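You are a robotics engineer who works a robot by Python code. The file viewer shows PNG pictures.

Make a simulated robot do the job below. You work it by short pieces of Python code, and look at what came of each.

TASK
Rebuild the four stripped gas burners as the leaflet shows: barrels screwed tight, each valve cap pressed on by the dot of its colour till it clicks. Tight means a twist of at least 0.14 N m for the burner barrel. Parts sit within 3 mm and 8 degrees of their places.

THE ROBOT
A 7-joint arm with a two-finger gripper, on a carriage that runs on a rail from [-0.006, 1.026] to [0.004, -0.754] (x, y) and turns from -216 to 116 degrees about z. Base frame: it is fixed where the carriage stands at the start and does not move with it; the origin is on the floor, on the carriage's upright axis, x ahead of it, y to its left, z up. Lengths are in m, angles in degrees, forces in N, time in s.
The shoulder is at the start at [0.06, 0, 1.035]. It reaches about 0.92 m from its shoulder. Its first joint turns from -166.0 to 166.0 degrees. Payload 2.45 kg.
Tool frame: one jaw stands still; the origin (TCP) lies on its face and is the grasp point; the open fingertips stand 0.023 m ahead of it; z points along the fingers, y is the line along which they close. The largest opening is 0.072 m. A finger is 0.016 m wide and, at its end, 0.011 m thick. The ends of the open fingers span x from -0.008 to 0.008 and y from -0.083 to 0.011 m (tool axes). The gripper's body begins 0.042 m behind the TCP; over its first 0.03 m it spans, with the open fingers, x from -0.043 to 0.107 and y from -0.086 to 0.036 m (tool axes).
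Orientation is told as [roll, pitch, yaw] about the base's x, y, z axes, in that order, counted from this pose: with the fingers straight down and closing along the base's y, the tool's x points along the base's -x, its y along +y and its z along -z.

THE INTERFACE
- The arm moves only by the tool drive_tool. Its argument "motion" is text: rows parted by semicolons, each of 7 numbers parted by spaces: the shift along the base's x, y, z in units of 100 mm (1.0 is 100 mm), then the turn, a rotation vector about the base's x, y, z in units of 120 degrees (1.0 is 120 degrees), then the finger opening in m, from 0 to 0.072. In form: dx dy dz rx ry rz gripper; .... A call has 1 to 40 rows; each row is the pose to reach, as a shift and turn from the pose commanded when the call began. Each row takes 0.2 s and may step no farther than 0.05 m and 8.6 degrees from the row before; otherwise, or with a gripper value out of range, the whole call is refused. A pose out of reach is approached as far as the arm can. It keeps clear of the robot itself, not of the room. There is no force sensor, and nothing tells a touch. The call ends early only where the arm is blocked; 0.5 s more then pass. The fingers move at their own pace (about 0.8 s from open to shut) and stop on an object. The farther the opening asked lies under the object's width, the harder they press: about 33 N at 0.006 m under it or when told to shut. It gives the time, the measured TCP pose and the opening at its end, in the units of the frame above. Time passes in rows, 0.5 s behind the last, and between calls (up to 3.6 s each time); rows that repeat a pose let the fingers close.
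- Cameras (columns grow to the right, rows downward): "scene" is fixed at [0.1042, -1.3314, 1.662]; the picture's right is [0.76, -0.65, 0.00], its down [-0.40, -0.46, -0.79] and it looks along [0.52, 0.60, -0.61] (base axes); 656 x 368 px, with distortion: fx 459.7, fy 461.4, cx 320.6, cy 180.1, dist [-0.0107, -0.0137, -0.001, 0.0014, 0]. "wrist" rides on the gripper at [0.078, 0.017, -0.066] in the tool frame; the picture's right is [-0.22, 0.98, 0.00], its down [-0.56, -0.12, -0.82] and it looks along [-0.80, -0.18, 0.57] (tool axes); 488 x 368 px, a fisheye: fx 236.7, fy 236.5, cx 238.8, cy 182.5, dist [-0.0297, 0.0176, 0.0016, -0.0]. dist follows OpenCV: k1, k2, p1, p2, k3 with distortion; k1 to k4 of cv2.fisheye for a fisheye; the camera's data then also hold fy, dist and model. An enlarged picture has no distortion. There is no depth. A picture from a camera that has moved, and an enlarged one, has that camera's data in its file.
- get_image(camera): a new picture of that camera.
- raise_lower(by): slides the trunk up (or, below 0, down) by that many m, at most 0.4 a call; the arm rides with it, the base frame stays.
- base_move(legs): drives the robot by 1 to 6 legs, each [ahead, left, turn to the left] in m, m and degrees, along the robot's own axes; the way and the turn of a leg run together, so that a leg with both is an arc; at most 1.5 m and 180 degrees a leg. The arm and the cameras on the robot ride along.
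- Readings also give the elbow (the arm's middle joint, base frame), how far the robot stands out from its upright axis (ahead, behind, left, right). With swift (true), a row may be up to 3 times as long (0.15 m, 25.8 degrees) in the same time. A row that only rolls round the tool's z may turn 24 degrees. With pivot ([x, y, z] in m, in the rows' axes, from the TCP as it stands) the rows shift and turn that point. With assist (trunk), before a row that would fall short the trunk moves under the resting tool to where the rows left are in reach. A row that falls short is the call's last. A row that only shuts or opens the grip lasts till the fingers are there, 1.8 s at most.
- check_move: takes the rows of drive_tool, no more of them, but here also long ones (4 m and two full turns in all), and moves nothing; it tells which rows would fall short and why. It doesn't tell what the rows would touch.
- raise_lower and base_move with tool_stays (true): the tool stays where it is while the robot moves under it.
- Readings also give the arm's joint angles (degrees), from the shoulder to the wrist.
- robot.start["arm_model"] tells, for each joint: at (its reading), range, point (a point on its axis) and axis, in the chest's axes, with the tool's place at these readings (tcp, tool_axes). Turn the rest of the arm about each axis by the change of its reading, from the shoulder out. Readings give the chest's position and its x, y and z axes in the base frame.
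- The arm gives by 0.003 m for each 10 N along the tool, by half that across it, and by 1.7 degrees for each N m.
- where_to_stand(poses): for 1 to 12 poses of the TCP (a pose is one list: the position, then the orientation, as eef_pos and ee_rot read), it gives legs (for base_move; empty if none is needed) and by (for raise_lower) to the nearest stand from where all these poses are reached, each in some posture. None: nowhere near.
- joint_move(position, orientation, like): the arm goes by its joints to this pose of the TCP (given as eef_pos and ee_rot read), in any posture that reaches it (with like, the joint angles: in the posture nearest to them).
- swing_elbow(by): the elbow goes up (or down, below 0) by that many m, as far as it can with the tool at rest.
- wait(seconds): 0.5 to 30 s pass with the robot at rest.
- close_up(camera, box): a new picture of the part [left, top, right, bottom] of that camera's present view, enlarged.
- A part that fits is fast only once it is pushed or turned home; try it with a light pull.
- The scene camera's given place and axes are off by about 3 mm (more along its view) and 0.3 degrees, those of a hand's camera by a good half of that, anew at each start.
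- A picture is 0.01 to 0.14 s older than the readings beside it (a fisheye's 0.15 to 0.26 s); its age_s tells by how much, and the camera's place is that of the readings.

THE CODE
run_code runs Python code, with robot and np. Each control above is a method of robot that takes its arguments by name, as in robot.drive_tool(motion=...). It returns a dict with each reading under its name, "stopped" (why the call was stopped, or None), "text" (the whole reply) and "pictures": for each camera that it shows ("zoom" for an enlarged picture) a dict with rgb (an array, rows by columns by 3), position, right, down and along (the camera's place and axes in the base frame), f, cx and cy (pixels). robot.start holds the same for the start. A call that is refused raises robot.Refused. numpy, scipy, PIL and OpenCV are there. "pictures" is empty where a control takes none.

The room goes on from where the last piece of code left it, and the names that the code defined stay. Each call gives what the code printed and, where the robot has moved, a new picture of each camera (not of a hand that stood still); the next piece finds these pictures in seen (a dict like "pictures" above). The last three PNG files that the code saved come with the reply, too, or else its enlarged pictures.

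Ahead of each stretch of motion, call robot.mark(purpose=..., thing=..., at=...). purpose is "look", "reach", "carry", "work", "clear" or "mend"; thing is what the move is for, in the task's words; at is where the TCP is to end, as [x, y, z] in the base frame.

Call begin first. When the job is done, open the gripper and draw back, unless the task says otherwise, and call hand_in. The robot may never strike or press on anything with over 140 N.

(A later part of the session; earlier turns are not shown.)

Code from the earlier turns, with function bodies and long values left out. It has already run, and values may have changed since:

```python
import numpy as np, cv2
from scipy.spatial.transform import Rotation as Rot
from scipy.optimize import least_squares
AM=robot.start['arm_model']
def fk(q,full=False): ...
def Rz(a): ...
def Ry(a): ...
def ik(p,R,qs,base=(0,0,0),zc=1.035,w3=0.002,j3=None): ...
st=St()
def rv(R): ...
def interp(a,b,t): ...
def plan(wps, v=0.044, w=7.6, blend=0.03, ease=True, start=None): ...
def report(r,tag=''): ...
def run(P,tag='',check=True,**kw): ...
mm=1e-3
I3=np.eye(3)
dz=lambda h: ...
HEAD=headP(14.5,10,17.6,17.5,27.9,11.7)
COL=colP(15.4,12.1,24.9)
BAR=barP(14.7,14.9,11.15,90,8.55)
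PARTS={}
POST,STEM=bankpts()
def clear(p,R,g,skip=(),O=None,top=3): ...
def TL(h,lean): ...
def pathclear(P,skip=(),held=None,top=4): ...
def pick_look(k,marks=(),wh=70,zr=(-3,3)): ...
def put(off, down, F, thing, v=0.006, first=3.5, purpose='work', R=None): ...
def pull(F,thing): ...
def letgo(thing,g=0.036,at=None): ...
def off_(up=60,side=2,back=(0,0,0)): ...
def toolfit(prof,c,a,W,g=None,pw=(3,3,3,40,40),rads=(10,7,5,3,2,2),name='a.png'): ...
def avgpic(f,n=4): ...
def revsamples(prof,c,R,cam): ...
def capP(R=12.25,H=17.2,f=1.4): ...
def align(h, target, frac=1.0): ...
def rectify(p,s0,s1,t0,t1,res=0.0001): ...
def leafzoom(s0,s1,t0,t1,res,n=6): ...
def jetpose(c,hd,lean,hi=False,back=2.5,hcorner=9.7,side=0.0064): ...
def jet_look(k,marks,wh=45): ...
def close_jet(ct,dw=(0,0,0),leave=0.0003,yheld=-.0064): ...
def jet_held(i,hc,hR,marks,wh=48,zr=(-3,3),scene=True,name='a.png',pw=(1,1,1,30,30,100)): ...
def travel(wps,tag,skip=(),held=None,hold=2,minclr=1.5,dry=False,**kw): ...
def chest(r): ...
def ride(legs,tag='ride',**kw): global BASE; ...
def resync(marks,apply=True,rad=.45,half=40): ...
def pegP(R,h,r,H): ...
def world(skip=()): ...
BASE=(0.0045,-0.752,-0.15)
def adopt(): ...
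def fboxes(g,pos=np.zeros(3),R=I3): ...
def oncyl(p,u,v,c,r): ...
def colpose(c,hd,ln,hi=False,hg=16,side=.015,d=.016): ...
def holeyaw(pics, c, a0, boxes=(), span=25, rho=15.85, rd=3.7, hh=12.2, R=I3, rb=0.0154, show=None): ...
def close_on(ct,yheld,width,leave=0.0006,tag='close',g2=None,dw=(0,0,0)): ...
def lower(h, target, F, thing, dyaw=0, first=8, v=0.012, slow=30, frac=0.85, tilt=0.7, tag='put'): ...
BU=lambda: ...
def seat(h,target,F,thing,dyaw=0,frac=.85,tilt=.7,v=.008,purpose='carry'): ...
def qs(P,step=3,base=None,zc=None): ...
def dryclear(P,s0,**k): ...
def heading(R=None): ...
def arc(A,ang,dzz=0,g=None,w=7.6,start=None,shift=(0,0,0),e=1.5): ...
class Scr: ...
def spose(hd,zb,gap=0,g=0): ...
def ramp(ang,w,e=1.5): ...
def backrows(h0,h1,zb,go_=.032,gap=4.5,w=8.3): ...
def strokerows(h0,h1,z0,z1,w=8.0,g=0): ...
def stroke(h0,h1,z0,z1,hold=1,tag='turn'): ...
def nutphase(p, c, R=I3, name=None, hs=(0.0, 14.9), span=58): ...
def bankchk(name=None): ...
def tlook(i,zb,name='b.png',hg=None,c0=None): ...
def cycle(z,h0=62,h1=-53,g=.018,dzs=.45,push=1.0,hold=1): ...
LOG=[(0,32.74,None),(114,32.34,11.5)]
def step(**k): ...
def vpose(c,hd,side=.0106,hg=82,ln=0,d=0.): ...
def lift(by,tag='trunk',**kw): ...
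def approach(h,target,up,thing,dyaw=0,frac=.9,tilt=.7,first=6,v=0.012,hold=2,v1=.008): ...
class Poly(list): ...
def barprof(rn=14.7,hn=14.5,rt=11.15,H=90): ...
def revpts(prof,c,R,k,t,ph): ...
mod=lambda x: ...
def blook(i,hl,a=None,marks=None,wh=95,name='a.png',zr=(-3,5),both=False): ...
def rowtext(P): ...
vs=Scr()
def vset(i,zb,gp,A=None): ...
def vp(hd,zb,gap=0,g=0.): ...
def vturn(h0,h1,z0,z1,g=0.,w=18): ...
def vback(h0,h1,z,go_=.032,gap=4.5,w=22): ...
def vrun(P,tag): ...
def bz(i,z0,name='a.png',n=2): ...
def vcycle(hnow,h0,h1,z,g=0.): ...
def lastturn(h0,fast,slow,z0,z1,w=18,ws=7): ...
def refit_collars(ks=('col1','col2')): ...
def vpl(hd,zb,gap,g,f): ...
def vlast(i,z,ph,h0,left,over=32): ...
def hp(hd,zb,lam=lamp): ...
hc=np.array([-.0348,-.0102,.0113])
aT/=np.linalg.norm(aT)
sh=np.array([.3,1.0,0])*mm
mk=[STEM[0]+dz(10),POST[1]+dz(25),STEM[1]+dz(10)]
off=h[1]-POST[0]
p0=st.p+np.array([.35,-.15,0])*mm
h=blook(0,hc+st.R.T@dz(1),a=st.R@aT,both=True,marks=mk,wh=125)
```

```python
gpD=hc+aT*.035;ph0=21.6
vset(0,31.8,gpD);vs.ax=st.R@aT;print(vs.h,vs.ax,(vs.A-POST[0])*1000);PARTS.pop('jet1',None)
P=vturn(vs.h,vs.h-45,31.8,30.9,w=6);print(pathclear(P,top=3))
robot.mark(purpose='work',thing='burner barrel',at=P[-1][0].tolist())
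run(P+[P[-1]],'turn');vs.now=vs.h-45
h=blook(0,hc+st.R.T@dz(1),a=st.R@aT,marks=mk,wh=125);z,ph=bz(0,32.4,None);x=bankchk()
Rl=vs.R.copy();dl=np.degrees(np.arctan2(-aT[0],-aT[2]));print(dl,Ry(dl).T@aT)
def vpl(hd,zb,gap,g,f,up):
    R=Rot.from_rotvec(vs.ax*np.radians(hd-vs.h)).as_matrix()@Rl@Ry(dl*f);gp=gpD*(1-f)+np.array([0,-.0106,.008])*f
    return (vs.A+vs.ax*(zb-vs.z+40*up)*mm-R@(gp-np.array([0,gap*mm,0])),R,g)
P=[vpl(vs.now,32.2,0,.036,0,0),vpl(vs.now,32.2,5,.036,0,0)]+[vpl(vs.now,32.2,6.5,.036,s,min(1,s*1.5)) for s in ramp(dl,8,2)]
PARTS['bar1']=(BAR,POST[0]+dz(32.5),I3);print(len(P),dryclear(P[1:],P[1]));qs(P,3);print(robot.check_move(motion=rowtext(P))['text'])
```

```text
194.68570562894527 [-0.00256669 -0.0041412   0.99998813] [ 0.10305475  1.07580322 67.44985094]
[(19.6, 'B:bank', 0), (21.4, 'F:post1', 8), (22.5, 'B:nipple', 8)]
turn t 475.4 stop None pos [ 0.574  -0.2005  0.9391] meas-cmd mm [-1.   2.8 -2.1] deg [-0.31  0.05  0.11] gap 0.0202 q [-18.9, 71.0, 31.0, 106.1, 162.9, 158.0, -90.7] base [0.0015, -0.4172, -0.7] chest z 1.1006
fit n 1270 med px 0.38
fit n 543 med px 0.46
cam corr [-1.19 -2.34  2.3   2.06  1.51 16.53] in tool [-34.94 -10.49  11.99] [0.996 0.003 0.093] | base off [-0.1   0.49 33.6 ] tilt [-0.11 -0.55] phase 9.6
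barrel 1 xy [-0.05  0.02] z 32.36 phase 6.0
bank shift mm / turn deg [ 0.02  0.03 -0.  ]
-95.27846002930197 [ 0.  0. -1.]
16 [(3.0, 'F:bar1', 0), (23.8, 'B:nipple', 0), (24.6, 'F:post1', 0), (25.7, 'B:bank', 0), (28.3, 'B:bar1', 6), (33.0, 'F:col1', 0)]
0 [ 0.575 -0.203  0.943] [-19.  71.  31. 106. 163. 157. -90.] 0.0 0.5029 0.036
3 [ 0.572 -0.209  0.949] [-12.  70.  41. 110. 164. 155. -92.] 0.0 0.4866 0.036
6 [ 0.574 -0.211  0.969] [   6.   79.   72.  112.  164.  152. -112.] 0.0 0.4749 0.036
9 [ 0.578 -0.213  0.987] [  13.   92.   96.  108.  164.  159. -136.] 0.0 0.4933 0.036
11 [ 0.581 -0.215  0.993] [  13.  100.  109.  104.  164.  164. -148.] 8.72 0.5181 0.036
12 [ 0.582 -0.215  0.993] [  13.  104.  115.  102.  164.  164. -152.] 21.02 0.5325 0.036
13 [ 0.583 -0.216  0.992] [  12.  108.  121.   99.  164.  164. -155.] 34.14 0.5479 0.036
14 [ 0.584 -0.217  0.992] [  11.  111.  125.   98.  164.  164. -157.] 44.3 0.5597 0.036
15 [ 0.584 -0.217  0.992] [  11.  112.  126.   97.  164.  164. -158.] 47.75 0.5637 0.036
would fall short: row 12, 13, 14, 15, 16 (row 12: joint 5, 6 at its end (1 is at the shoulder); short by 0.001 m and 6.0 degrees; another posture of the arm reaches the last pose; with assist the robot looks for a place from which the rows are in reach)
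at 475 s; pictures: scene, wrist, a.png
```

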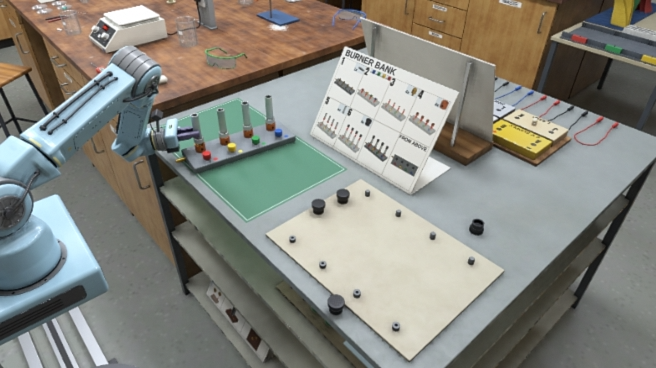

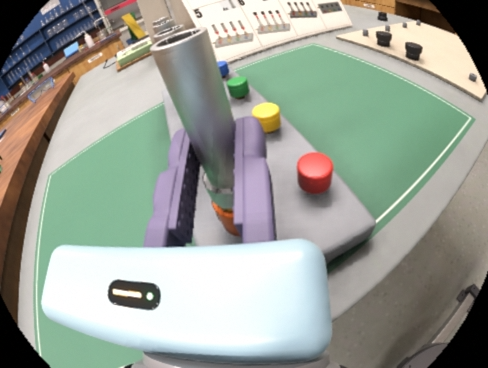

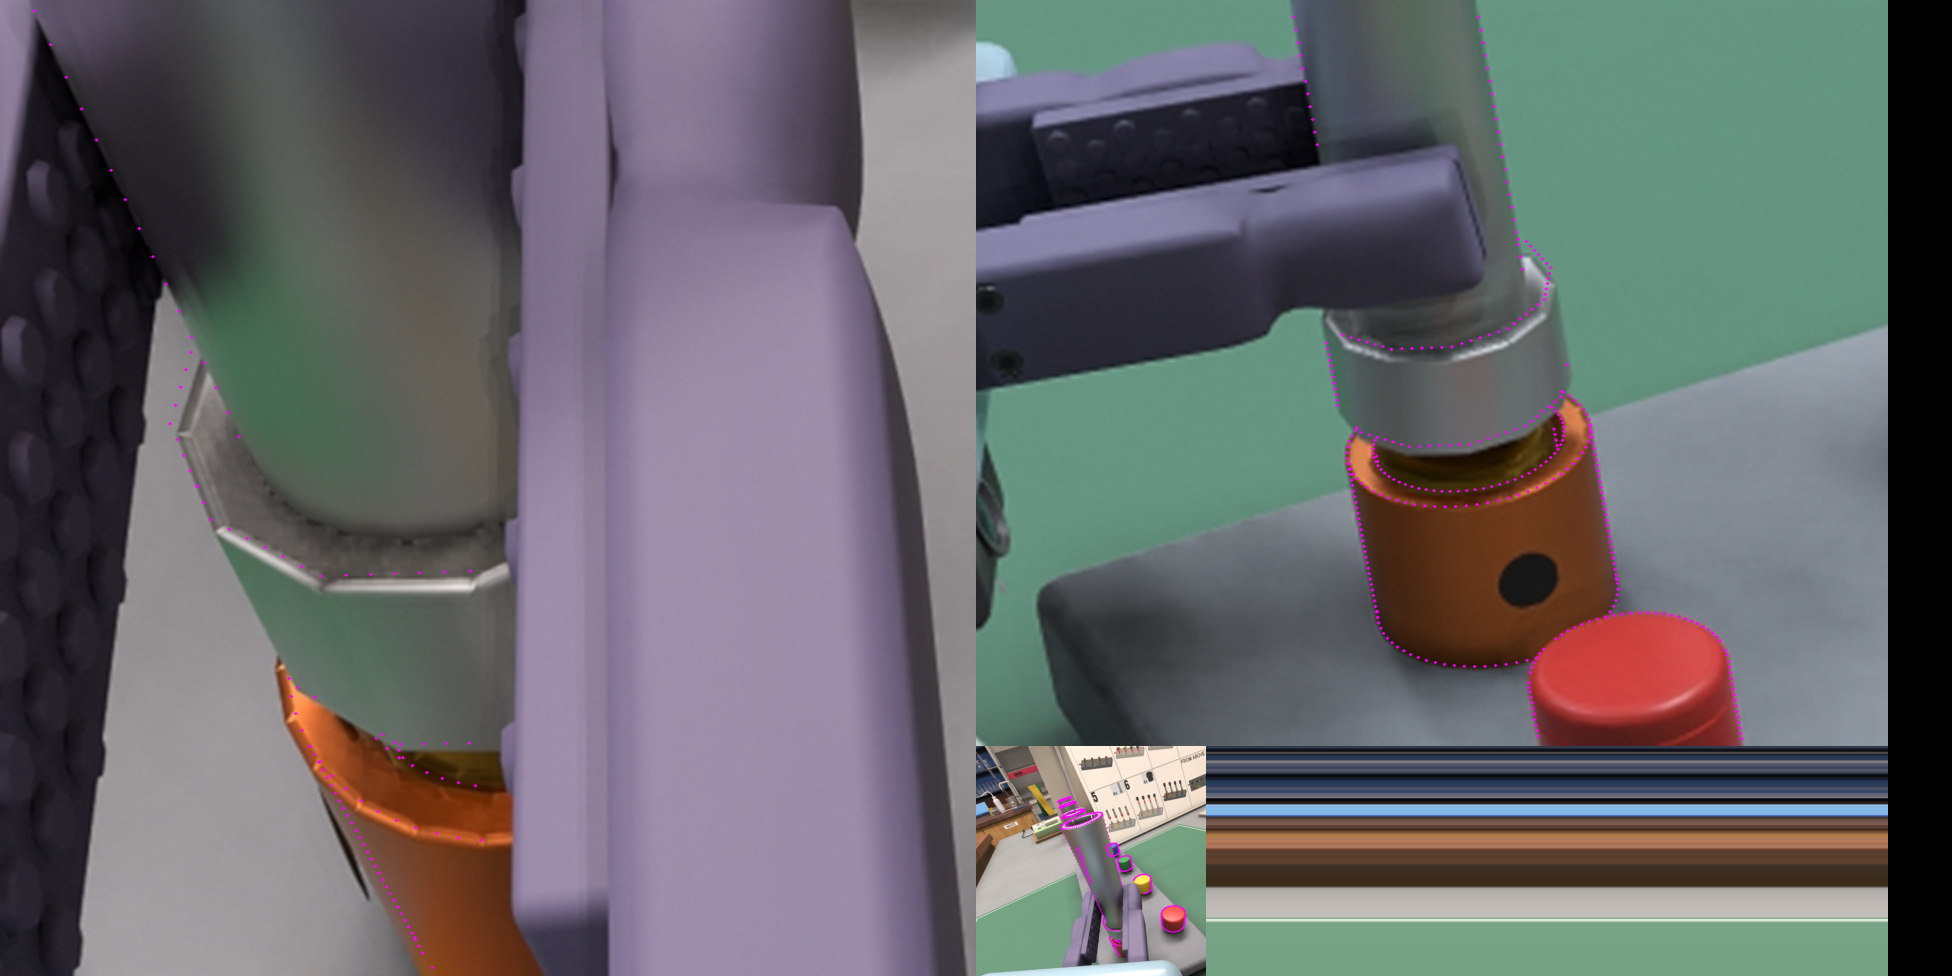

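```python
import inspect
from PIL import Image
a=robot.get_image(camera='scene')['pictures']['scene']['rgb'];Image.fromarray(a).resize((1312,736),Image.LANCZOS).save('a.png')
b=robot.get_image(camera='wrist')['pictures']['wrist']['rgb'];Image.fromarray(b).resize((976,736),Image.LANCZOS).save('b.png')
print(robot.start['arm_model'])
print(HEAD,BAR,COL)
```

```text
{'at': [62.11, 11.54, -29.65, 109.24, -13.32, 71.58, -114.27], 'range': [[-164.0, 164.0], [-84.0, 118.0], [-147.0, 147.0], [2.0, 147.0], [-164.0, 164.0], [-164.0, 164.0], [-172.0, 172.0]], 'point': [[0.06, 0.0, -0.1684], [0.06, 0.0, 0.0], [0.0714, -0.0215, 0.1193], [0.0965, -0.1094, 0.391], [0.0924, -0.2185, 0.3737], [0.0775, -0.4105, 0.2664], [0.0775, -0.4105, 0.1964]], 'axis': [[0.0, 0.0, -1.0], [0.8838, 0.4678, 0.0], [0.0936, -0.1768, 0.9798], [0.9949, -0.0218, -0.099], [-0.0675, -0.8708, -0.487], [0.7894, -0.3559, -0.5001], [0.0, -0.0001, -1.0]], 'slides': [False, False, False, False, False, False, False], 'tcp': [0.0775, -0.4105, 0.0848], 'tool_axes': [[-1.0, -0.0001, 0.0], [-0.0001, 1.0, -0.0001], [0.0, -0.0001, -1.0]]}
[(0.0, 0.01, 0, 0), (0.0117, 0.01, 0, 0), (0.0117, 0.0, 1, 0), (0.0145, 0.0, 1, 1), (0.0145, 0.01, 0, 1), (0.0176, 0.0175, 0, 1), (0.0176, 0.0275, 1, 0), (0.0, 0.027899999999999998, 0, 0)] [(0.00855, 0.0, 1, 0), (0.0147, 0.0, 1, 1), (0.0147, 0.0149, 1, 0), (0.01115, 0.0149, 0, 1), (0.01115, 0.0898, 1, 0), (0.00855, 0.09, 1, 0)] [(0.0121, 0.0, 0, 0), (0.0154, 0.0, 1, 1), (0.0154, 0.0247, 1, 0), (0.0121, 0.0249, 1, 0)]
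at 475 s; pictures: a.png, b.png
```

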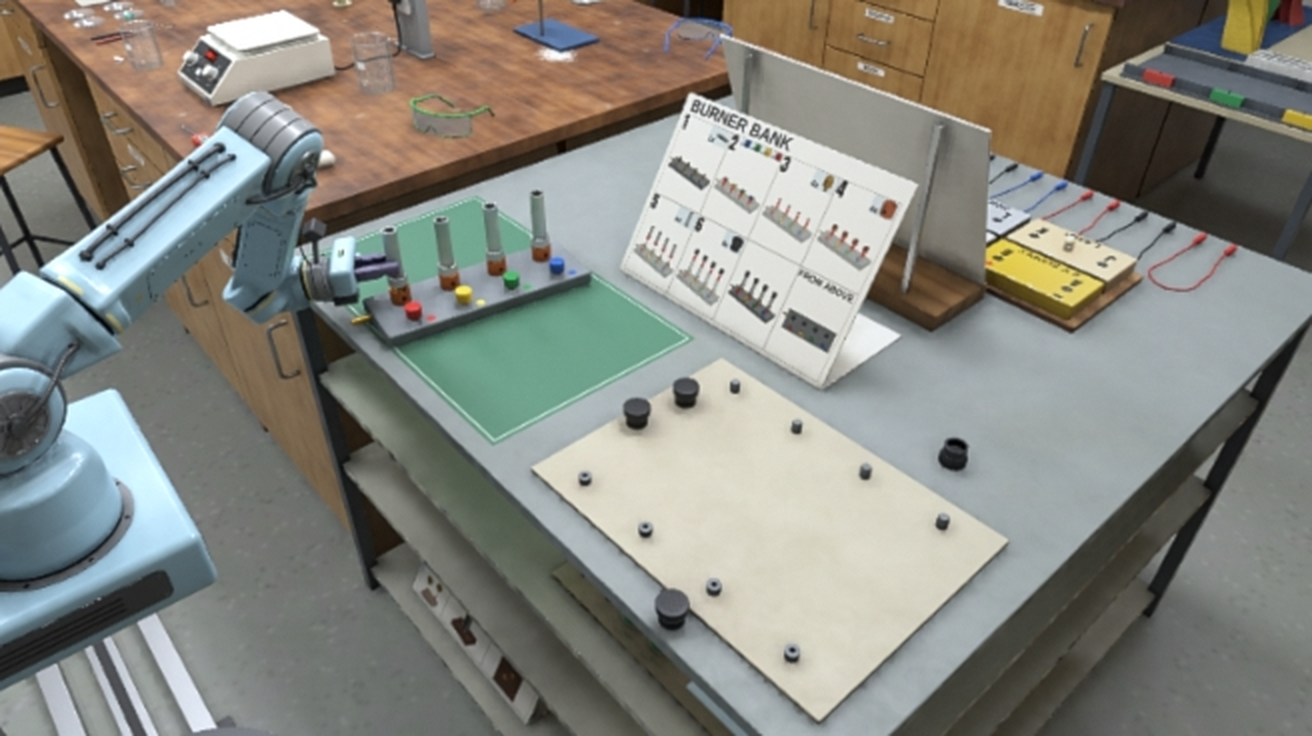

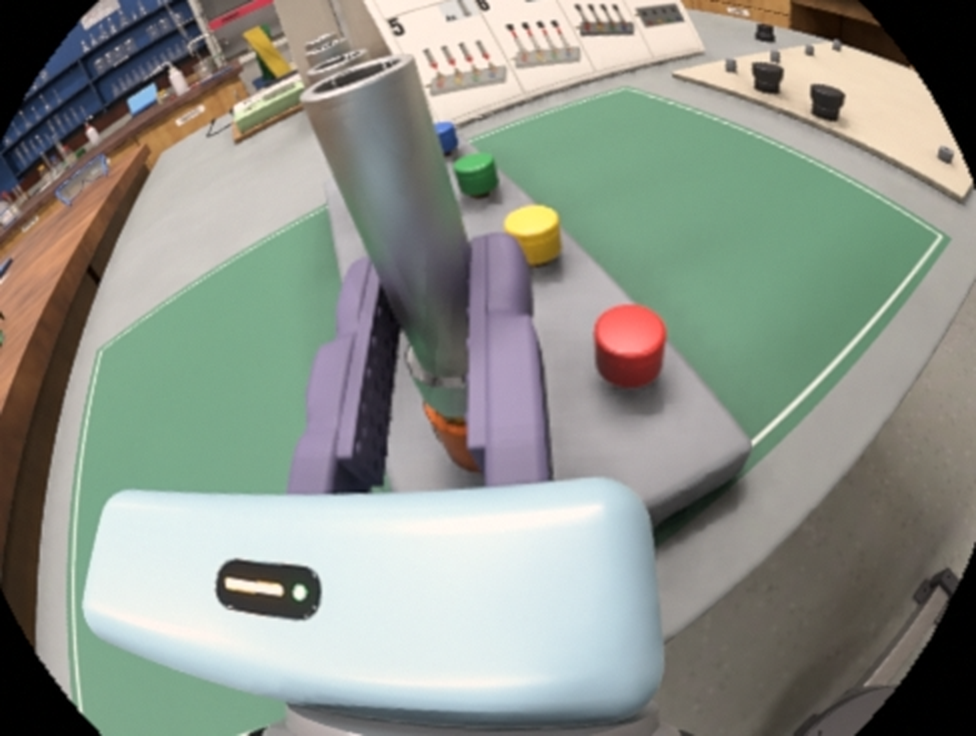

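```python
def trial(hmax,s1,s0,n=16,verbose=False):
    P=[]
    for s in np.linspace(0,1,n+1)[1:]:
        hs=min(1,s/s1);hs=hs*hs*(3-2*hs)*.5+hs*.5;f=np.clip((s-s0)/(1-s0),0,1)
        P.append(vpl(vs.now+(hmax-vs.now)*hs,32.0,5,.036,f,min(1,s*1.2)))
    q=np.array(st.last['joint angles'],float);Q=[q];E=[]
    for p,R,g in P:
        q,e=ik(p,R,q,base=BASE,zc=1.1006);Q.append(q);E.append(e)
    Q=np.array(Q);print(hmax,s1,s0,'err',round(max(E),1),'max step',np.abs(np.diff(Q,axis=0)).max(0).round(0),'j5max',Q[:,4].max().round(),'j6max',Q[:,5].max().round(),'end',Q[-1].round())
    if verbose: print(Q.round())
    return P
for hm in(180,195,210,225,240):
    for s1,s0 in((.5,0),(.4,.15),(1,0)): trial(hm,s1,s0)
for L in LOG[-22:]: print(L[0],L[1].round(3),round(heading(L[2])),L[4]['joint angles'])
```

```text
180 0.5 0 err 67.7 max step [ 7.  9. 11.  5.  1.  6. 15.] j5max 164.0 j6max 164.0 end [  11.  110.  122.  101.  164.  164. -172.]
180 0.4 0.15 err 67.7 max step [11. 12. 15.  4.  7. 13. 20.] j5max 164.0 j6max 164.0 end [  11.  110.  122.  101.  164.  164. -172.]
180 1 0 err 67.7 max step [ 6.  5.  8.  4.  1.  5. 10.] j5max 164.0 j6max 164.0 end [  11.  110.  122.  101.  164.  164. -172.]
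195 0.5 0 err 103.5 max step [ 9. 15. 15.  5.  1.  9. 23.] j5max 164.0 j6max 161.0 end [  12.  109.  118.  106.  164.  161. -172.]
195 0.4 0.15 err 103.5 max step [22. 29. 29.  5.  6. 19. 45.] j5max 164.0 j6max 161.0 end [  12.  109.  118.  106.  164.  161. -172.]
195 1 0 err 103.5 max step [ 6.  7.  9.  4.  1.  5. 12.] j5max 164.0 j6max 161.0 end [  12.  109.  118.  106.  164.  161. -172.]
210 0.5 0 err 139.0 max step [12. 28. 26.  6.  1. 13. 42.] j5max 164.0 j6max 158.0 end [  13.  109.  113.  111.  164.  154. -172.]
210 0.4 0.15 err 0.0 max step [ 8.  5.  9.  6.  8. 22. 12.] j5max 164.0 j6max 158.0 end [ -1.  49.  35.  88. 164. -62.  32.]
210 1 0 err 139.0 max step [ 7.  8. 10.  4.  1.  5. 15.] j5max 164.0 j6max 158.0 end [  13.  109.  113.  111.  164.  154. -172.]
225 0.5 0 err 171.8 max step [15. 38. 36.  7.  1. 17. 55.] j5max 164.0 j6max 158.0 end [  15.  107.  106.  115.  164.  145. -172.]
225 0.4 0.15 err 0.0 max step [ 7.  4.  4.  6. 11. 26. 13.] j5max 164.0 j6max 158.0 end [ -1.  50.  35.  87. 164. -62.  17.]
225 1 0 err 171.8 max step [ 7. 11. 12.  5.  1.  6. 19.] j5max 164.0 j6max 158.0 end [  15.  107.  106.  115.  164.  145. -172.]
240 0.5 0 err 0.0 max step [ 11.   6.   6.   7. 116.  27. 121.] j5max 164.0 j6max 158.0 end [  4.  53.  45.  87. -60.  68. 153.]
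240 0.4 0.15 err 0.0 max step [ 8.  4.  0.  7. 51. 30. 54.] j5max 163.0 j6max 158.0 end [ -4.  49.  31.  87. -46.  61. 146.]
240 1 0 err 200.6 max step [ 8. 14. 15.  5.  1.  7. 23.] j5max 164.0 j6max 158.0 end [  17.  104.   96.  120.  164.  135. -172.]
approach [ 0.665 -0.223  0.994] -235 [-0.2, 56.6, 24.3, 67.0, -24.4, 77.1, -130.6]
lower [ 0.665 -0.223  0.987] -235 [-0.2, 57.0, 24.2, 67.3, -24.3, 76.4, -130.3]
turn [ 0.678 -0.222  0.986] -160 [-35.8, 76.7, -67.4, 46.2, 12.3, 125.2, 108.9]
turn [ 0.675 -0.224  0.987] -157 [-45.3, 69.8, -67.5, 71.0, 36.3, 91.4, 110.9]
turn [ 0.675 -0.224  0.985] -157 [-45.3, 69.9, -67.6, 70.9, 36.5, 91.3, 111.2]
turn [ 0.675 -0.224  0.984] -157 [-45.5, 70.5, -68.4, 71.0, 36.8, 92.1, 110.4]
regrip [ 0.665 -0.223  0.985] -214 [-12.1, 51.6, 8.9, 74.2, -25.9, 63.8, -141.3]
tighten [ 0.674 -0.224  0.984] -161 [-45.8, 70.9, -69.1, 71.5, 37.7, 92.1, 112.8]
let go [ 0.676 -0.228  0.985] -161 [-45.3, 70.9, -69.0, 71.2, 37.4, 92.7, 113.3]
to barD [ 0.864 -0.457  0.937] -180 [-19.8, 83.4, -69.2, 58.7, 97.7, 50.4, 110.2]
ride [ 0.867 -0.657  0.937] -180 [-19.9, 83.4, -69.2, 58.8, 97.8, 50.4, 110.1]
in [ 0.908 -0.658  0.895] -180 [-11.0, 91.2, -71.5, 35.3, 90.9, 45.0, 129.3]
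close [ 0.908 -0.654  0.894] -180 [-11.2, 91.4, -71.6, 34.9, 90.5, 44.7, 130.3]
carry [ 0.584 -0.394  0.97 ] -165 [-48.5, 63.2, -27.2, 125.7, 163.2, 113.1, -12.6]
ride [ 0.584 -0.217  0.97 ] -165 [-48.6, 63.2, -27.3, 125.7, 163.2, 113.0, -12.5]
approach [ 0.581 -0.216  0.948] -165 [-43.0, 64.9, -19.8, 124.2, 159.0, 119.6, -21.1]
lower [ 0.58  -0.217  0.943] -165 [-35.9, 63.8, -11.6, 124.0, 152.7, 124.6, -31.2]
lift [ 0.581 -0.216  0.947] -165 [-35.8, 63.2, -11.4, 124.2, 152.9, 123.7, -31.3]
shift [ 0.581 -0.215  0.947] -165 [-35.9, 63.2, -11.3, 124.1, 153.1, 123.6, -31.4]
wait [ 0.581 -0.215  0.947] -165 [-35.9, 63.2, -11.3, 124.1, 153.1, 123.6, -31.4]
lower [ 0.581 -0.215  0.942] -165 [-35.8, 63.9, -11.3, 123.7, 153.0, 123.9, -31.4]
turn [ 0.575 -0.203  0.941] -210 [-18.9, 71.0, 31.0, 106.1, 162.9, 158.0, -90.7]
at 475 s; pictures: none, as the robot has not moved
```

```python
q0=np.array(st.last['joint angles'],float);ZCn=1.1006
def fkw(q,base=None,zc=None):
    base=base or BASE;zc=zc or st.last['chest position'][2];a,M=fk(q);Rb=Rz(base[2]);return Rb@a+[base[0],base[1],zc],Rb@M
Rv=TL(140,0);gpv=np.array([0,-.0106,.008]);Av=POST[0]+dz(32.4+90-17)
pv=Av-Rv@(gpv-np.array([0,.005,0]))
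q1,e=ik(pv+dz(40),Rv,np.array([-12,52,9,74,-26,64,-141.]),base=BASE,zc=ZCn);print(q1.round(),e,pv)
for L in LOG:
    if L[0] in('regrip',): print(L[1].round(4),heading(L[2]))
def jpath(pfun,qa,qb,n,warp=lambda s:np.array([s,s,s])):
    out=[];q=qa.copy()
    for s in np.linspace(0,1,n+1):
        w=qa[4:]+(qb[4:]-qa[4:])*warp(s);q3=qa[2]+(qb[2]-qa[2])*s
        f=lambda x:(fkw(np.r_[x[0],x[1],q3,x[2],w])[0]-pfun(s))*1000
        x=least_squares(f,q[[0,1,3]]).x;q=np.r_[x[0],x[1],q3,x[2],w];out.append((pfun(s),fkw(q)[1],q.copy()))
    return out
pb=st.p-st.R[:,2]*.035+st.R[:,1]*.005+dz(15)
qb,e=ik(pb,st.R,q0,base=BASE,zc=ZCn);print(qb.round(),e)
pf=lambda s:pb+(pv+dz(45)-pb)*np.array([s**2,s**2,1-(1-s)**2.5])
J=jpath(pf,qb,q1,16)
for p,R,q in J: print(p.round(3),R[:,2].round(2),R[:,0].round(2),q.round(),clear(p,R,.036,top=2))
print([round(np.degrees(np.linalg.norm(rv(b[1]@a[1].T)))) for a,b in zip(J,J[1:])])
```

```text
[ 41. -38. 124.  88. 164. -73. 104.] 0.00011448334614251532 [ 0.5824774  -0.21479588  0.98951365]
[ 0.6648 -0.2226  0.9849] -214.00004573579844
[-144.  118.   38.  112.   56.  164.   -3.] 38.28842031223994
[ 0.542 -0.19   0.953] [ 0.88 -0.47 -0.06] [ 0.06 -0.01  1.  ] [-144.  121.   38.  110.   56.  164.   -3.] [(18.3, 'F:bar1'), (38.9, 'F:post1')]
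[ 0.543 -0.19   0.965] [ 0.82 -0.46 -0.35] [ 0.21 -0.32  0.92] [-139.  111.   43.  112.   63.  149.    3.] [(18.3, 'F:bar1'), (45.6, 'F:post1')]
[ 0.543 -0.19   0.976] [ 0.73 -0.36 -0.58] [ 0.3  -0.6   0.74] [-131.  103.   49.  113.   69.  134.   10.] [(16.7, 'F:bar1'), (53.0, 'F:post1')]
[ 0.544 -0.191  0.986] [ 0.63 -0.2  -0.75] [ 0.33 -0.81  0.49] [-123.   97.   54.  113.   76.  119.   17.] [(11.7, 'F:bar1'), (58.6, 'B:bar1')]
[ 0.545 -0.192  0.995] [ 0.54 -0.01 -0.84] [ 0.31 -0.93  0.2 ] [-114.   94.   59.  114.   83.  105.   23.] [(6.9, 'F:bar1'), (58.5, 'B:bar1')]
[ 0.546 -0.192  1.003] [ 0.45  0.2  -0.87] [ 0.25 -0.96 -0.09] [-104.   92.   65.  114.   90.   90.   30.] [(3.6, 'F:bar1'), (58.9, 'B:bar1')]
[ 0.548 -0.193  1.009] [ 0.38  0.41 -0.83] [ 0.16 -0.91 -0.38] [-95.  92.  70. 115.  96.  75.  37.] [(4.9, 'F:bar1'), (58.2, 'B:bar1')]
[ 0.55  -0.195  1.015] [ 0.33  0.61 -0.72] [ 0.05 -0.78 -0.63] [-86.  94.  75. 115. 103.  60.  43.] [(6.2, 'F:bar1'), (56.0, 'B:bar1')]
[ 0.552 -0.196  1.02 ] [ 0.3   0.78 -0.55] [-0.07 -0.56 -0.82] [-78.  98.  81. 116. 110.  45.  50.] [(6.8, 'F:bar1'), (51.9, 'B:bar1')]
[ 0.555 -0.198  1.024] [ 0.3   0.9  -0.32] [-0.18 -0.28 -0.94] [-70. 104.  86. 116. 117.  30.  57.] [(7.1, 'F:bar1'), (46.6, 'B:bar1')]
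[ 0.558 -0.2    1.027] [ 0.32  0.95 -0.05] [-0.29  0.04 -0.96] [-65. 113.  91. 115. 123.  16.  63.] [(6.4, 'F:bar1'), (40.5, 'B:bar1')]
[ 0.561 -0.202  1.03 ] [0.37 0.9  0.23] [-0.35  0.37 -0.86] [-62. 122.  97. 114. 130.   1.  70.] [(1.7, 'F:bar1'), (31.5, 'B:bar1')]
[ 0.565 -0.204  1.032] [0.42 0.76 0.49] [-0.36  0.64 -0.68] [-60. 132. 102. 112. 137. -14.  77.] [(-1.7, 'F:bar1'), (16.6, 'B:bar1')]
[ 0.569 -0.206  1.033] [0.46 0.56 0.69] [-0.31  0.83 -0.46] [-61. 141. 108. 109. 144. -29.  83.] [(-4.5, 'F:bar1'), (0.0, 'B:bar1')]
[ 0.573 -0.209  1.034] [0.46 0.32 0.82] [-0.2   0.94 -0.26] [-63. 149. 113. 104. 150. -44.  90.] [(-14.9, 'B:table'), (-9.6, 'B:bar1')]
[ 0.578 -0.212  1.034] [0.41 0.1  0.91] [-0.06  0.99 -0.09] [-66. 155. 118.  96. 157. -59.  97.] [(-23.0, 'B:table'), (-12.1, 'B:bank')]
[ 0.582 -0.215  1.035] [ 0.29 -0.07  0.96] [0.12 0.99 0.04] [-68. 160. 124.  88. 164. -73. 104.] [(-25.2, 'B:table'), (-11.8, 'B:bank')]
[20, 20, 19, 18, 18, 17, 18, 18, 19, 20, 20, 19, 17, 15, 14, 14]
at 475 s; pictures: none, as the robot has not moved
```

```python
q0=np.array(AM['at'],float)
qa_=np.array(st.last['joint angles'],float);print(fkw(qa_)[0],st.p)
q1_,e=ik(pv+dz(40),Rv,np.array([-12,52,9,74,-26,64,-141.]),base=BASE,zc=ZCn);print(q1_.round(),e,pv)
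qb_,e=ik(pb,st.R,qa_,base=BASE,zc=ZCn);print(qb_.round(),e)
J=jpath(pf,qb_,q1_,16)
for p,R,q in J: print(p.round(3),R[:,2].round(2),R[:,0].round(2),q.round(),clear(p,R,.036,top=2))
print([round(np.degrees(np.linalg.norm(rv(b[1]@a[1].T)))) for a,b in zip(J,J[1:])])
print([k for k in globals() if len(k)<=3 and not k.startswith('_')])
```

```text
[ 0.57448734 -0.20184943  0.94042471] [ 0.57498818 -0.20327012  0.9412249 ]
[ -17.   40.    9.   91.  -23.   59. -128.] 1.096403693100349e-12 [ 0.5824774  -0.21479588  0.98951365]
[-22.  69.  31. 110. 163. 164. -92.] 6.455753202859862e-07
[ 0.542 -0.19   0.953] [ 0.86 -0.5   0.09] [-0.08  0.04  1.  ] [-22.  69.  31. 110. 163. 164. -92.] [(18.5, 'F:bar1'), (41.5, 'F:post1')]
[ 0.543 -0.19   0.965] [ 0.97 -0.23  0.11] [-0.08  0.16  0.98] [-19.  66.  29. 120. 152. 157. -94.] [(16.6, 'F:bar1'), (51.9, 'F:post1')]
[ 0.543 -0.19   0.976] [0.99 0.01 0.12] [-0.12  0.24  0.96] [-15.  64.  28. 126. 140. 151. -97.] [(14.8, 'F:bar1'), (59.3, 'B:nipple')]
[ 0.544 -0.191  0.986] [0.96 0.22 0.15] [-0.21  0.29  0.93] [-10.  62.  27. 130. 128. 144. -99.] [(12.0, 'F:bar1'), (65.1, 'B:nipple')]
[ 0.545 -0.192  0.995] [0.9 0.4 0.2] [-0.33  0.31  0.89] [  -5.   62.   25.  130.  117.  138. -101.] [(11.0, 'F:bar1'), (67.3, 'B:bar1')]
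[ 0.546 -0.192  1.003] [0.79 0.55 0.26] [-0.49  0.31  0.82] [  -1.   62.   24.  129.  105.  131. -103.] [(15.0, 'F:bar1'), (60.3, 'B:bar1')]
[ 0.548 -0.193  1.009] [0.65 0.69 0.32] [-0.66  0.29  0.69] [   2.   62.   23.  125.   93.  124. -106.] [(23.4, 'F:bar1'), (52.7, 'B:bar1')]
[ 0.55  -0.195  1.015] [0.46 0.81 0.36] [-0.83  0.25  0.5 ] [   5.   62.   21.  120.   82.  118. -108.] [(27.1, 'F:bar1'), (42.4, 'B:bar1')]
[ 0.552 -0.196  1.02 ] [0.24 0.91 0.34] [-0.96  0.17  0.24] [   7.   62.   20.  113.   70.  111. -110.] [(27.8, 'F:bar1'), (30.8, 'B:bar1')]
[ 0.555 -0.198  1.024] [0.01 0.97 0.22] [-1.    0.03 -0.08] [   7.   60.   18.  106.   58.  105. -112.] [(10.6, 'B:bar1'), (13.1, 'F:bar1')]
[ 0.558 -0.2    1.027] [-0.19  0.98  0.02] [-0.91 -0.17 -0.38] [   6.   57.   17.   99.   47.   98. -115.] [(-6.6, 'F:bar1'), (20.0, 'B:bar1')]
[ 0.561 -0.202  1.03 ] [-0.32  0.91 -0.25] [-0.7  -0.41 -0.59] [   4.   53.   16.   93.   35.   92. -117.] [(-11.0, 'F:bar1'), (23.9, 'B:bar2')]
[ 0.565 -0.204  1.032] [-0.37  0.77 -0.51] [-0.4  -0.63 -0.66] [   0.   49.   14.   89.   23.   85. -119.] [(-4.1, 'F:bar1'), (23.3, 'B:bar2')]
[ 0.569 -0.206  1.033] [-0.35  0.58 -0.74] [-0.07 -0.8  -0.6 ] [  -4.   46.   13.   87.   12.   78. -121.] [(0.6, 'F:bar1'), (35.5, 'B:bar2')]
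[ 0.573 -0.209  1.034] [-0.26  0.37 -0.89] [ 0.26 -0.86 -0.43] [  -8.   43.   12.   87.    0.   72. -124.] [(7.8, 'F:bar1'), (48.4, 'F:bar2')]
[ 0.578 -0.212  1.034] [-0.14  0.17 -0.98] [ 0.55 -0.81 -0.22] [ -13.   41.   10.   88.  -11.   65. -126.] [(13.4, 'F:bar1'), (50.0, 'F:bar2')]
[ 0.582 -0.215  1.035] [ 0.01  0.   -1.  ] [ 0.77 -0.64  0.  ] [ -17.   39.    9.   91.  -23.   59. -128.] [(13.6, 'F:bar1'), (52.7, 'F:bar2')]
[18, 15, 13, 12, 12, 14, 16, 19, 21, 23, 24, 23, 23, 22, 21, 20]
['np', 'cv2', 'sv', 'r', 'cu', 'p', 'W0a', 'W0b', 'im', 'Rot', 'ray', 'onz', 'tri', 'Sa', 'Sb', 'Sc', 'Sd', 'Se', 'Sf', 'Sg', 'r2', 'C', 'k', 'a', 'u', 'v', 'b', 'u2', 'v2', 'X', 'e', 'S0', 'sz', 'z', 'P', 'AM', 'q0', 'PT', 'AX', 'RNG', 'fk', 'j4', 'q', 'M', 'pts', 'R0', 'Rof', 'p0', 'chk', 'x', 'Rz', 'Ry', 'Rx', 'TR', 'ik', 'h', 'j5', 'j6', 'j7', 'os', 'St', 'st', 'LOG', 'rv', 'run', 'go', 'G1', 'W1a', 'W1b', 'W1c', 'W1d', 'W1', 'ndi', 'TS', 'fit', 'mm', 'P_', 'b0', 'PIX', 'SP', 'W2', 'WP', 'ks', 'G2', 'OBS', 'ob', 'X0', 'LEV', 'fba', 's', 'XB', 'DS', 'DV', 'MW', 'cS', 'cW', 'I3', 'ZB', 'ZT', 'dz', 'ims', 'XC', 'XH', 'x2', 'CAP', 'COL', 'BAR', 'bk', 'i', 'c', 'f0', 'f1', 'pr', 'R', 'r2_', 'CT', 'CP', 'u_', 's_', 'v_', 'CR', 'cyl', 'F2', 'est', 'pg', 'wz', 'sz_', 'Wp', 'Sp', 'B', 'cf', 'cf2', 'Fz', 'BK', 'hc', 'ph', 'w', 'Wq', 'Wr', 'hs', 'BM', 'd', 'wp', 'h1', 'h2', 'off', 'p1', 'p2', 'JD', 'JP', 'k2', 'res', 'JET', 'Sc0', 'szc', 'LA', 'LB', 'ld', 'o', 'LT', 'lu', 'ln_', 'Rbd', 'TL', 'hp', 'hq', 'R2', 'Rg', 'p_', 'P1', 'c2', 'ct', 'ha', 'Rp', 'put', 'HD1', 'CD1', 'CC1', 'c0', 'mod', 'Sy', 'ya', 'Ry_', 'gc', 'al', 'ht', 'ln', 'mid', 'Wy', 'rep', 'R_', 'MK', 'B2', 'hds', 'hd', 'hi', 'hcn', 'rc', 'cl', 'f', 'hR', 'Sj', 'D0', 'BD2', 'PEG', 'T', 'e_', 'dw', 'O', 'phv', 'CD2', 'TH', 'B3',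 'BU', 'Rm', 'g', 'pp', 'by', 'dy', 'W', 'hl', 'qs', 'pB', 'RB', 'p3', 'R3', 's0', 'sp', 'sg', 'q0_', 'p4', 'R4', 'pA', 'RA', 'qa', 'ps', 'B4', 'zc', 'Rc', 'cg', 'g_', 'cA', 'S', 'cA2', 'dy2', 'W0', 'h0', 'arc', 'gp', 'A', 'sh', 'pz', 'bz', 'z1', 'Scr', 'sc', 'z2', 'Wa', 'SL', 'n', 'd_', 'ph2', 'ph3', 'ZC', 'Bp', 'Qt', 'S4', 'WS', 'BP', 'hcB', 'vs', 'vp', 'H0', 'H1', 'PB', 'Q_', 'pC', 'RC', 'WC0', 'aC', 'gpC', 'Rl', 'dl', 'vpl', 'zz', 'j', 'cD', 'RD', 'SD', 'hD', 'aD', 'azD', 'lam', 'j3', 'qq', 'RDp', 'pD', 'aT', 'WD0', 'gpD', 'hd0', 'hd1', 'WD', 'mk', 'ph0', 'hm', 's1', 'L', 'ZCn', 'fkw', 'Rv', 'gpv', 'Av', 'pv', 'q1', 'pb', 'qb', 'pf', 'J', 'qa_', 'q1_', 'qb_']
at 475 s; pictures: none, as the robot has not moved
```

```python
def resample(J,g,w=14,v=.03,e=1.5):
    ds=[max(np.linalg.norm(b[0]-a[0])/v,np.degrees(np.linalg.norm(rv(b[1]@a[1].T)))/w,1e-9) for a,b in zip(J,J[1:])]
    s=np.r_[0,np.cumsum(ds)];out=[]
    for x in ramp(s[-1],1,e)*s[-1]:
        k=min(np.searchsorted(s,x,side='right')-1,len(J)-2);t=min(1,(x-s[k])/(s[k+1]-s[k]))
        out.append(interp((J[k][0],J[k][1],g),(J[k+1][0],J[k+1][1],g),t))
    return out
pb=st.p-st.R[:,2]*.030+st.R[:,1]*.005+dz(8)
qb_,e=ik(pb,st.R,qa_,base=BASE,zc=ZCn);print(qb_.round(1),e)
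pe=pv+dz(42)
def pf(s):
    b=np.array([[*pb],[.535,-.20,1.01],[.555,-.245,1.06],[*pe]]);return (1-s)**3*b[0]+3*(1-s)**2*s*b[1]+3*(1-s)*s*s*b[2]+s**3*b[3]
for wp_ in (lambda s:np.array([s,1-(1-s)**1.6,s]),lambda s:np.array([s,1-(1-s)**2.2,s])):
    J=jpath(pf,qb_,q1_,48,wp_);print('total',sum(np.degrees(np.linalg.norm(rv(b[1]@a[1].T))) for a,b in zip(J,J[1:])))
    for p,R,q in J[::4]: print(p.round(3),R[:,2].round(2),R[:,0].round(2),q.round(),clear(p,R,.036,top=2))
```

```text
[-21.9  69.5  30.6 109.4 162.2 164.  -92.5] 6.842479903137849e-07
total 300.49640453719684
[ 0.547 -0.192  0.946] [ 0.86 -0.5   0.09] [-0.08  0.04  1.  ] [-22.  70.  31. 109. 162. 164. -92.] [(14.2, 'F:bar1'), (33.7, 'F:post1')]
[ 0.544 -0.195  0.962] [ 0.99 -0.08  0.08] [-0.06  0.24  0.97] [-15.  65.  29. 124. 147. 150. -95.] [(13.9, 'F:bar1'), (47.6, 'F:post1')]
[ 0.543 -0.199  0.977] [0.96 0.25 0.09] [-0.18  0.36  0.92] [ -8.  62.  27. 131. 131. 137. -98.] [(12.3, 'F:bar1'), (61.9, 'B:nipple')]
[ 0.543 -0.203  0.991] [0.85 0.5  0.14] [-0.38  0.41  0.83] [  -0.   61.   25.  132.  116.  125. -101.] [(10.9, 'F:bar1'), (66.0, 'B:nipple')]
[ 0.545 -0.208  1.003] [0.68 0.71 0.2 ] [-0.63  0.41  0.66] [   6.   60.   23.  129.  100.  114. -104.] [(16.2, 'F:bar1'), (56.3, 'B:nipple')]
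[ 0.547 -0.213  1.014] [0.44 0.87 0.21] [-0.86  0.34  0.37] [  10.   58.   22.  122.   85.  103. -107.] [(25.3, 'F:bar1'), (51.4, 'B:bank')]
[ 0.55  -0.218  1.023] [0.17 0.98 0.1 ] [-0.98  0.18 -0.03] [  11.   55.   20.  114.   70.   93. -110.] [(18.5, 'F:bar1'), (38.3, 'B:red')]
[ 0.554 -0.222  1.031] [-0.06  0.99 -0.14] [-0.9  -0.11 -0.42] [  10.   51.   18.  106.   54.   85. -113.] [(-0.2, 'F:bar1'), (51.7, 'B:bar1')]
[ 0.558 -0.224  1.036] [-0.19  0.88 -0.43] [-0.62 -0.45 -0.64] [   6.   46.   16.  100.   39.   77. -116.] [(-3.0, 'F:bar1'), (52.0, 'B:bar2')]
[ 0.564 -0.225  1.039] [-0.23  0.68 -0.69] [-0.23 -0.73 -0.64] [   1.   43.   14.   95.   23.   70. -119.] [(5.8, 'F:bar1'), (55.2, 'F:bar2')]
[ 0.569 -0.224  1.04 ] [-0.19  0.45 -0.87] [ 0.17 -0.86 -0.48] [  -5.   40.   13.   93.    8.   65. -122.] [(14.0, 'F:bar1'), (48.6, 'F:bar2')]
[ 0.576 -0.221  1.037] [-0.1   0.21 -0.97] [ 0.52 -0.82 -0.23] [ -11.   39.   11.   92.   -8.   61. -125.] [(16.8, 'F:bar1'), (47.8, 'F:bar2')]
[ 0.582 -0.215  1.032] [ 0.  0. -1.] [ 0.77 -0.64  0.  ] [ -17.   39.    9.   91.  -23.   59. -128.] [(10.8, 'F:bar1'), (51.7, 'F:bar2')]
total 303.0071226271962
[ 0.547 -0.192  0.946] [ 0.86 -0.5   0.09] [-0.08  0.04  1.  ] [-22.  70.  31. 109. 162. 164. -92.] [(14.2, 'F:bar1'), (33.7, 'F:post1')]
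[ 0.544 -0.195  0.962] [ 1.   -0.02  0.06] [-0.05  0.29  0.96] [-14.  65.  29. 126. 147. 146. -95.] [(13.7, 'F:bar1'), (47.2, 'F:post1')]
[ 0.543 -0.199  0.977] [0.94 0.33 0.05] [-0.2   0.43  0.88] [ -5.  61.  27. 132. 131. 129. -98.] [(11.5, 'F:bar1'), (62.0, 'F:post1')]
[ 0.543 -0.203  0.991] [0.8  0.59 0.09] [-0.44  0.48  0.76] [   2.   59.   25.  132.  116.  115. -101.] [(11.0, 'F:bar1'), (59.7, 'B:nipple')]
[ 0.545 -0.208  1.003] [0.6  0.79 0.12] [-0.71  0.46  0.54] [   8.   58.   23.  128.  100.  102. -104.] [(17.6, 'F:bar1'), (53.6, 'B:nipple')]
[ 0.547 -0.213  1.014] [0.37 0.93 0.08] [-0.92  0.35  0.19] [  11.   55.   22.  121.   85.   91. -107.] [(25.3, 'F:bar1'), (45.6, 'B:red')]
[ 0.55  -0.218  1.023] [ 0.13  0.99 -0.07] [-0.97  0.12 -0.21] [  11.   51.   20.  114.   70.   82. -110.] [(10.5, 'F:bar1'), (48.4, 'B:red')]
[ 0.554 -0.222  1.031] [-0.04  0.95 -0.31] [-0.82 -0.21 -0.53] [   9.   47.   18.  107.   54.   74. -113.] [(-3.1, 'F:bar1'), (57.4, 'B:bar1')]
[ 0.558 -0.224  1.036] [-0.14  0.82 -0.55] [-0.52 -0.53 -0.66] [   5.   43.   16.  102.   39.   68. -116.] [(1.0, 'F:bar1'), (58.3, 'F:bar2')]
[ 0.564 -0.225  1.039] [-0.17  0.64 -0.75] [-0.15 -0.77 -0.62] [   0.   41.   14.   97.   23.   64. -119.] [(9.9, 'F:bar1'), (53.9, 'F:bar2')]
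[ 0.569 -0.224  1.04 ] [-0.14  0.43 -0.89] [ 0.21 -0.87 -0.45] [  -5.   39.   13.   94.    8.   61. -122.] [(16.1, 'F:bar1'), (48.5, 'F:bar2')]
[ 0.576 -0.221  1.037] [-0.08  0.21 -0.97] [ 0.53 -0.82 -0.22] [ -11.   39.   11.   92.   -8.   59. -125.] [(17.5, 'F:bar1'), (48.2, 'F:bar2')]
[ 0.582 -0.215  1.032] [ 0.  0. -1.] [ 0.77 -0.64  0.  ] [ -17.   39.    9.   91.  -23.   59. -128.] [(10.8, 'F:bar1'), (51.7, 'F:bar2')]
at 475 s; pictures: none, as the robot has not moved
```

```python
po,Ro,_=vpl(vs.now,31.8,5,.036,0,0)
pb,Rb_,_=vpl(vs.now+16,31.8,5,.036,0,0);pb=pb-Rb_[:,2]*.024+dz(10)
qb_,e=ik(pb,Rb_,qa_,base=BASE,zc=ZCn);print(qb_.round(1),e)
pe=pv+dz(44)
def pf(s):
    b=np.array([[*pb],[.520,-.205,1.03],[.545,-.245,1.095],[*pe]]);return (1-s)**3*b[0]+3*(1-s)**2*s*b[1]+3*(1-s)*s*s*b[2]+s**3*b[3]
J=jpath(pf,qb_,q1_,48,lambda s:np.array([s,1-(1-s)**1.8,s]))
pre=[interp((po,Ro,.036),(pb,Rb_,.036),t)[:2] for t in(0,.25,.5,.75)]
Pm=resample(pre+[(p,R) for p,R,q in J],.036,w=14,v=.02)
P=[(st.p,st.R,.036),(po,Ro,.036)]+Pm+plan([(pv,Rv,.036,.018)],start=Pm[-1])
P+=[P[-1]]*3
print(len(P),pathclear(P,top=6));qs(P,2)
print([clear(*x,top=1)[0] for x in P])
print(robot.check_move(motion=rowtext(P[:40]))['text'])
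```

```text
[-15.   68.4  31.  119.4 145.7 159.9 -90.5] 7.204754615737683e-13
33 [(-2.0, 'F:bar1', 0), (22.3, 'F:post1', 0), (22.6, 'B:nipple', 0), (23.5, 'B:bank', 0), (31.3, 'F:col1', 0), (32.9, 'B:bar1', 29)]
0 [ 0.575 -0.203  0.941] [-19.  71.  31. 106. 163. 158. -90.] 0.0 0.5034 0.036
2 [ 0.567 -0.207  0.944] [-18.  70.  31. 111. 159. 159. -90.] 0.0 0.4819 0.036
4 [ 0.548 -0.207  0.961] [-10.  67.  31. 126. 136. 153. -94.] 0.0 0.4056 0.036
6 [ 0.541 -0.209  0.986] [  2.  64.  31. 133. 118. 132. -99.] 0.0 0.3698 0.036
8 [ 0.538 -0.212  1.01 ] [  12.   62.   31.  131.  101.  110. -102.] 0.0 0.3821 0.036
10 [ 0.538 -0.216  1.026] [  18.   60.   31.  124.   86.   94. -104.] 0.0 0.4164 0.036
12 [ 0.539 -0.22   1.039] [  19.   56.   31.  117.   71.   83. -104.] 0.0 0.4531 0.036
14 [ 0.542 -0.222  1.048] [  19.   52.   31.  110.   55.   75. -105.] 0.0 0.4861 0.036
16 [ 0.547 -0.225  1.054] [  17.   47.   31.  104.   39.   68. -106.] 0.0 0.5133 0.036
18 [ 0.552 -0.226  1.058] [  14.   43.   31.   99.   22.   64. -106.] 0.0 0.5344 0.036
20 [ 0.56  -0.226  1.057] [   9.   41.   31.   96.    3.   61. -108.] 0.0 0.5497 0.036
22 [ 0.569 -0.223  1.05 ] [   4.   40.   31.   93.  -18.   60. -110.] 0.0 0.5602 0.036
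24 [ 0.58  -0.216  1.037] [  -2.   42.   31.   91.  -39.   62. -114.] 0.0 0.5682 0.036
26 [ 0.582 -0.215  1.028] [  -3.   43.   31.   91.  -43.   62. -115.] 0.0 0.5686 0.036
28 [ 0.582 -0.215  0.995] [  -3.   46.   31.   92.  -45.   58. -111.] 0.0 0.5641 0.036
30 [ 0.582 -0.215  0.99 ] [  -3.   46.   31.   92.  -45.   58. -111.] 0.0 0.5635 0.036
32 [ 0.582 -0.215  0.99 ] [  -3.   46.   31.   92.  -45.   58. -111.] 0.0 0.5635 0.036
[(-2.0, 'F:bar1'), (3.0, 'F:bar1'), (4.1, 'F:bar1'), (9.3, 'F:bar1'), (10.8, 'F:bar1'), (13.8, 'F:bar1'), (15.5, 'F:bar1'), (16.8, 'F:bar1'), (24.9, 'F:bar1'), (33.0, 'F:bar1'), (40.4, 'F:bar1'), (37.2, 'F:bar1'), (31.3, 'F:bar1'), (22.9, 'F:bar1'), (14.6, 'F:bar1'), (10.5, 'F:bar1'), (12.3, 'F:bar1'), (13.9, 'F:bar1'), (18.4, 'F:bar1'), (23.8, 'F:bar1'), (28.3, 'F:bar1'), (30.2, 'F:bar1'), (28.6, 'F:bar1'), (24.3, 'F:bar1'), (16.4, 'F:bar1'), (12.6, 'F:bar1'), (7.4, 'F:bar1'), (4.3, 'F:bar1'), (4.4, 'F:bar1'), (4.4, 'F:bar1'), (4.4, 'F:bar1'), (4.4, 'F:bar1'), (4.4, 'F:bar1')]
every row is in reach
at 475 s; pictures: scene, wrist
```

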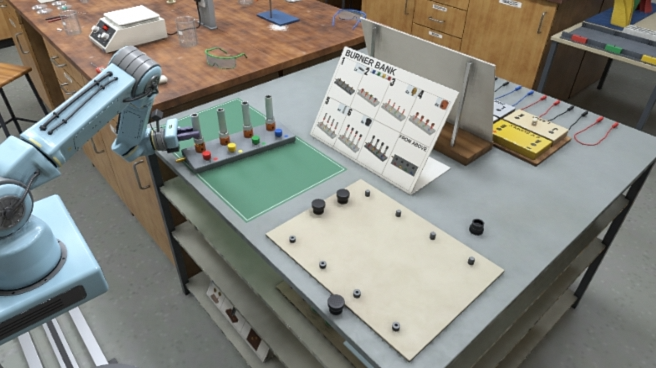

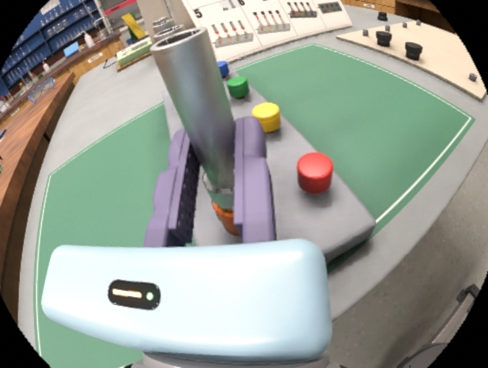

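```python
robot.mark(purpose='reach',thing='burner barrel',at=pv.tolist())
run(P,'to top grip',swift=True)
z,ph=bz(0,32.4,name='b.png')
ct=pick_look('bar1',marks=[STEM[0]+dz(10),STEM[1]+dz(10),POST[1]+dz(30)],wh=110)
```

```text
to top grip t 482.6 stop None pos [ 0.5808 -0.2153  0.9877] meas-cmd mm [-1.7 -0.5 -1.8] deg [-0.28 -0.02  0.1 ] gap 0.0359 q [-38.4, 44.9, -24.5, 92.6, 8.2, 55.5, -151.2] base [0.0015, -0.4172, -0.7] chest z 1.099
barrel 1 xy [-0.05  0.02] z 32.38 phase 5.7
fit n 1666 med px 0.38
cam corr [-1.81 -2.38 -1.06 -0.15 -3.44  0.34] base in tool [ -0.53 -18.31  79.7 ]
at 483 s; pictures: scene, wrist, b.png, a.png
```

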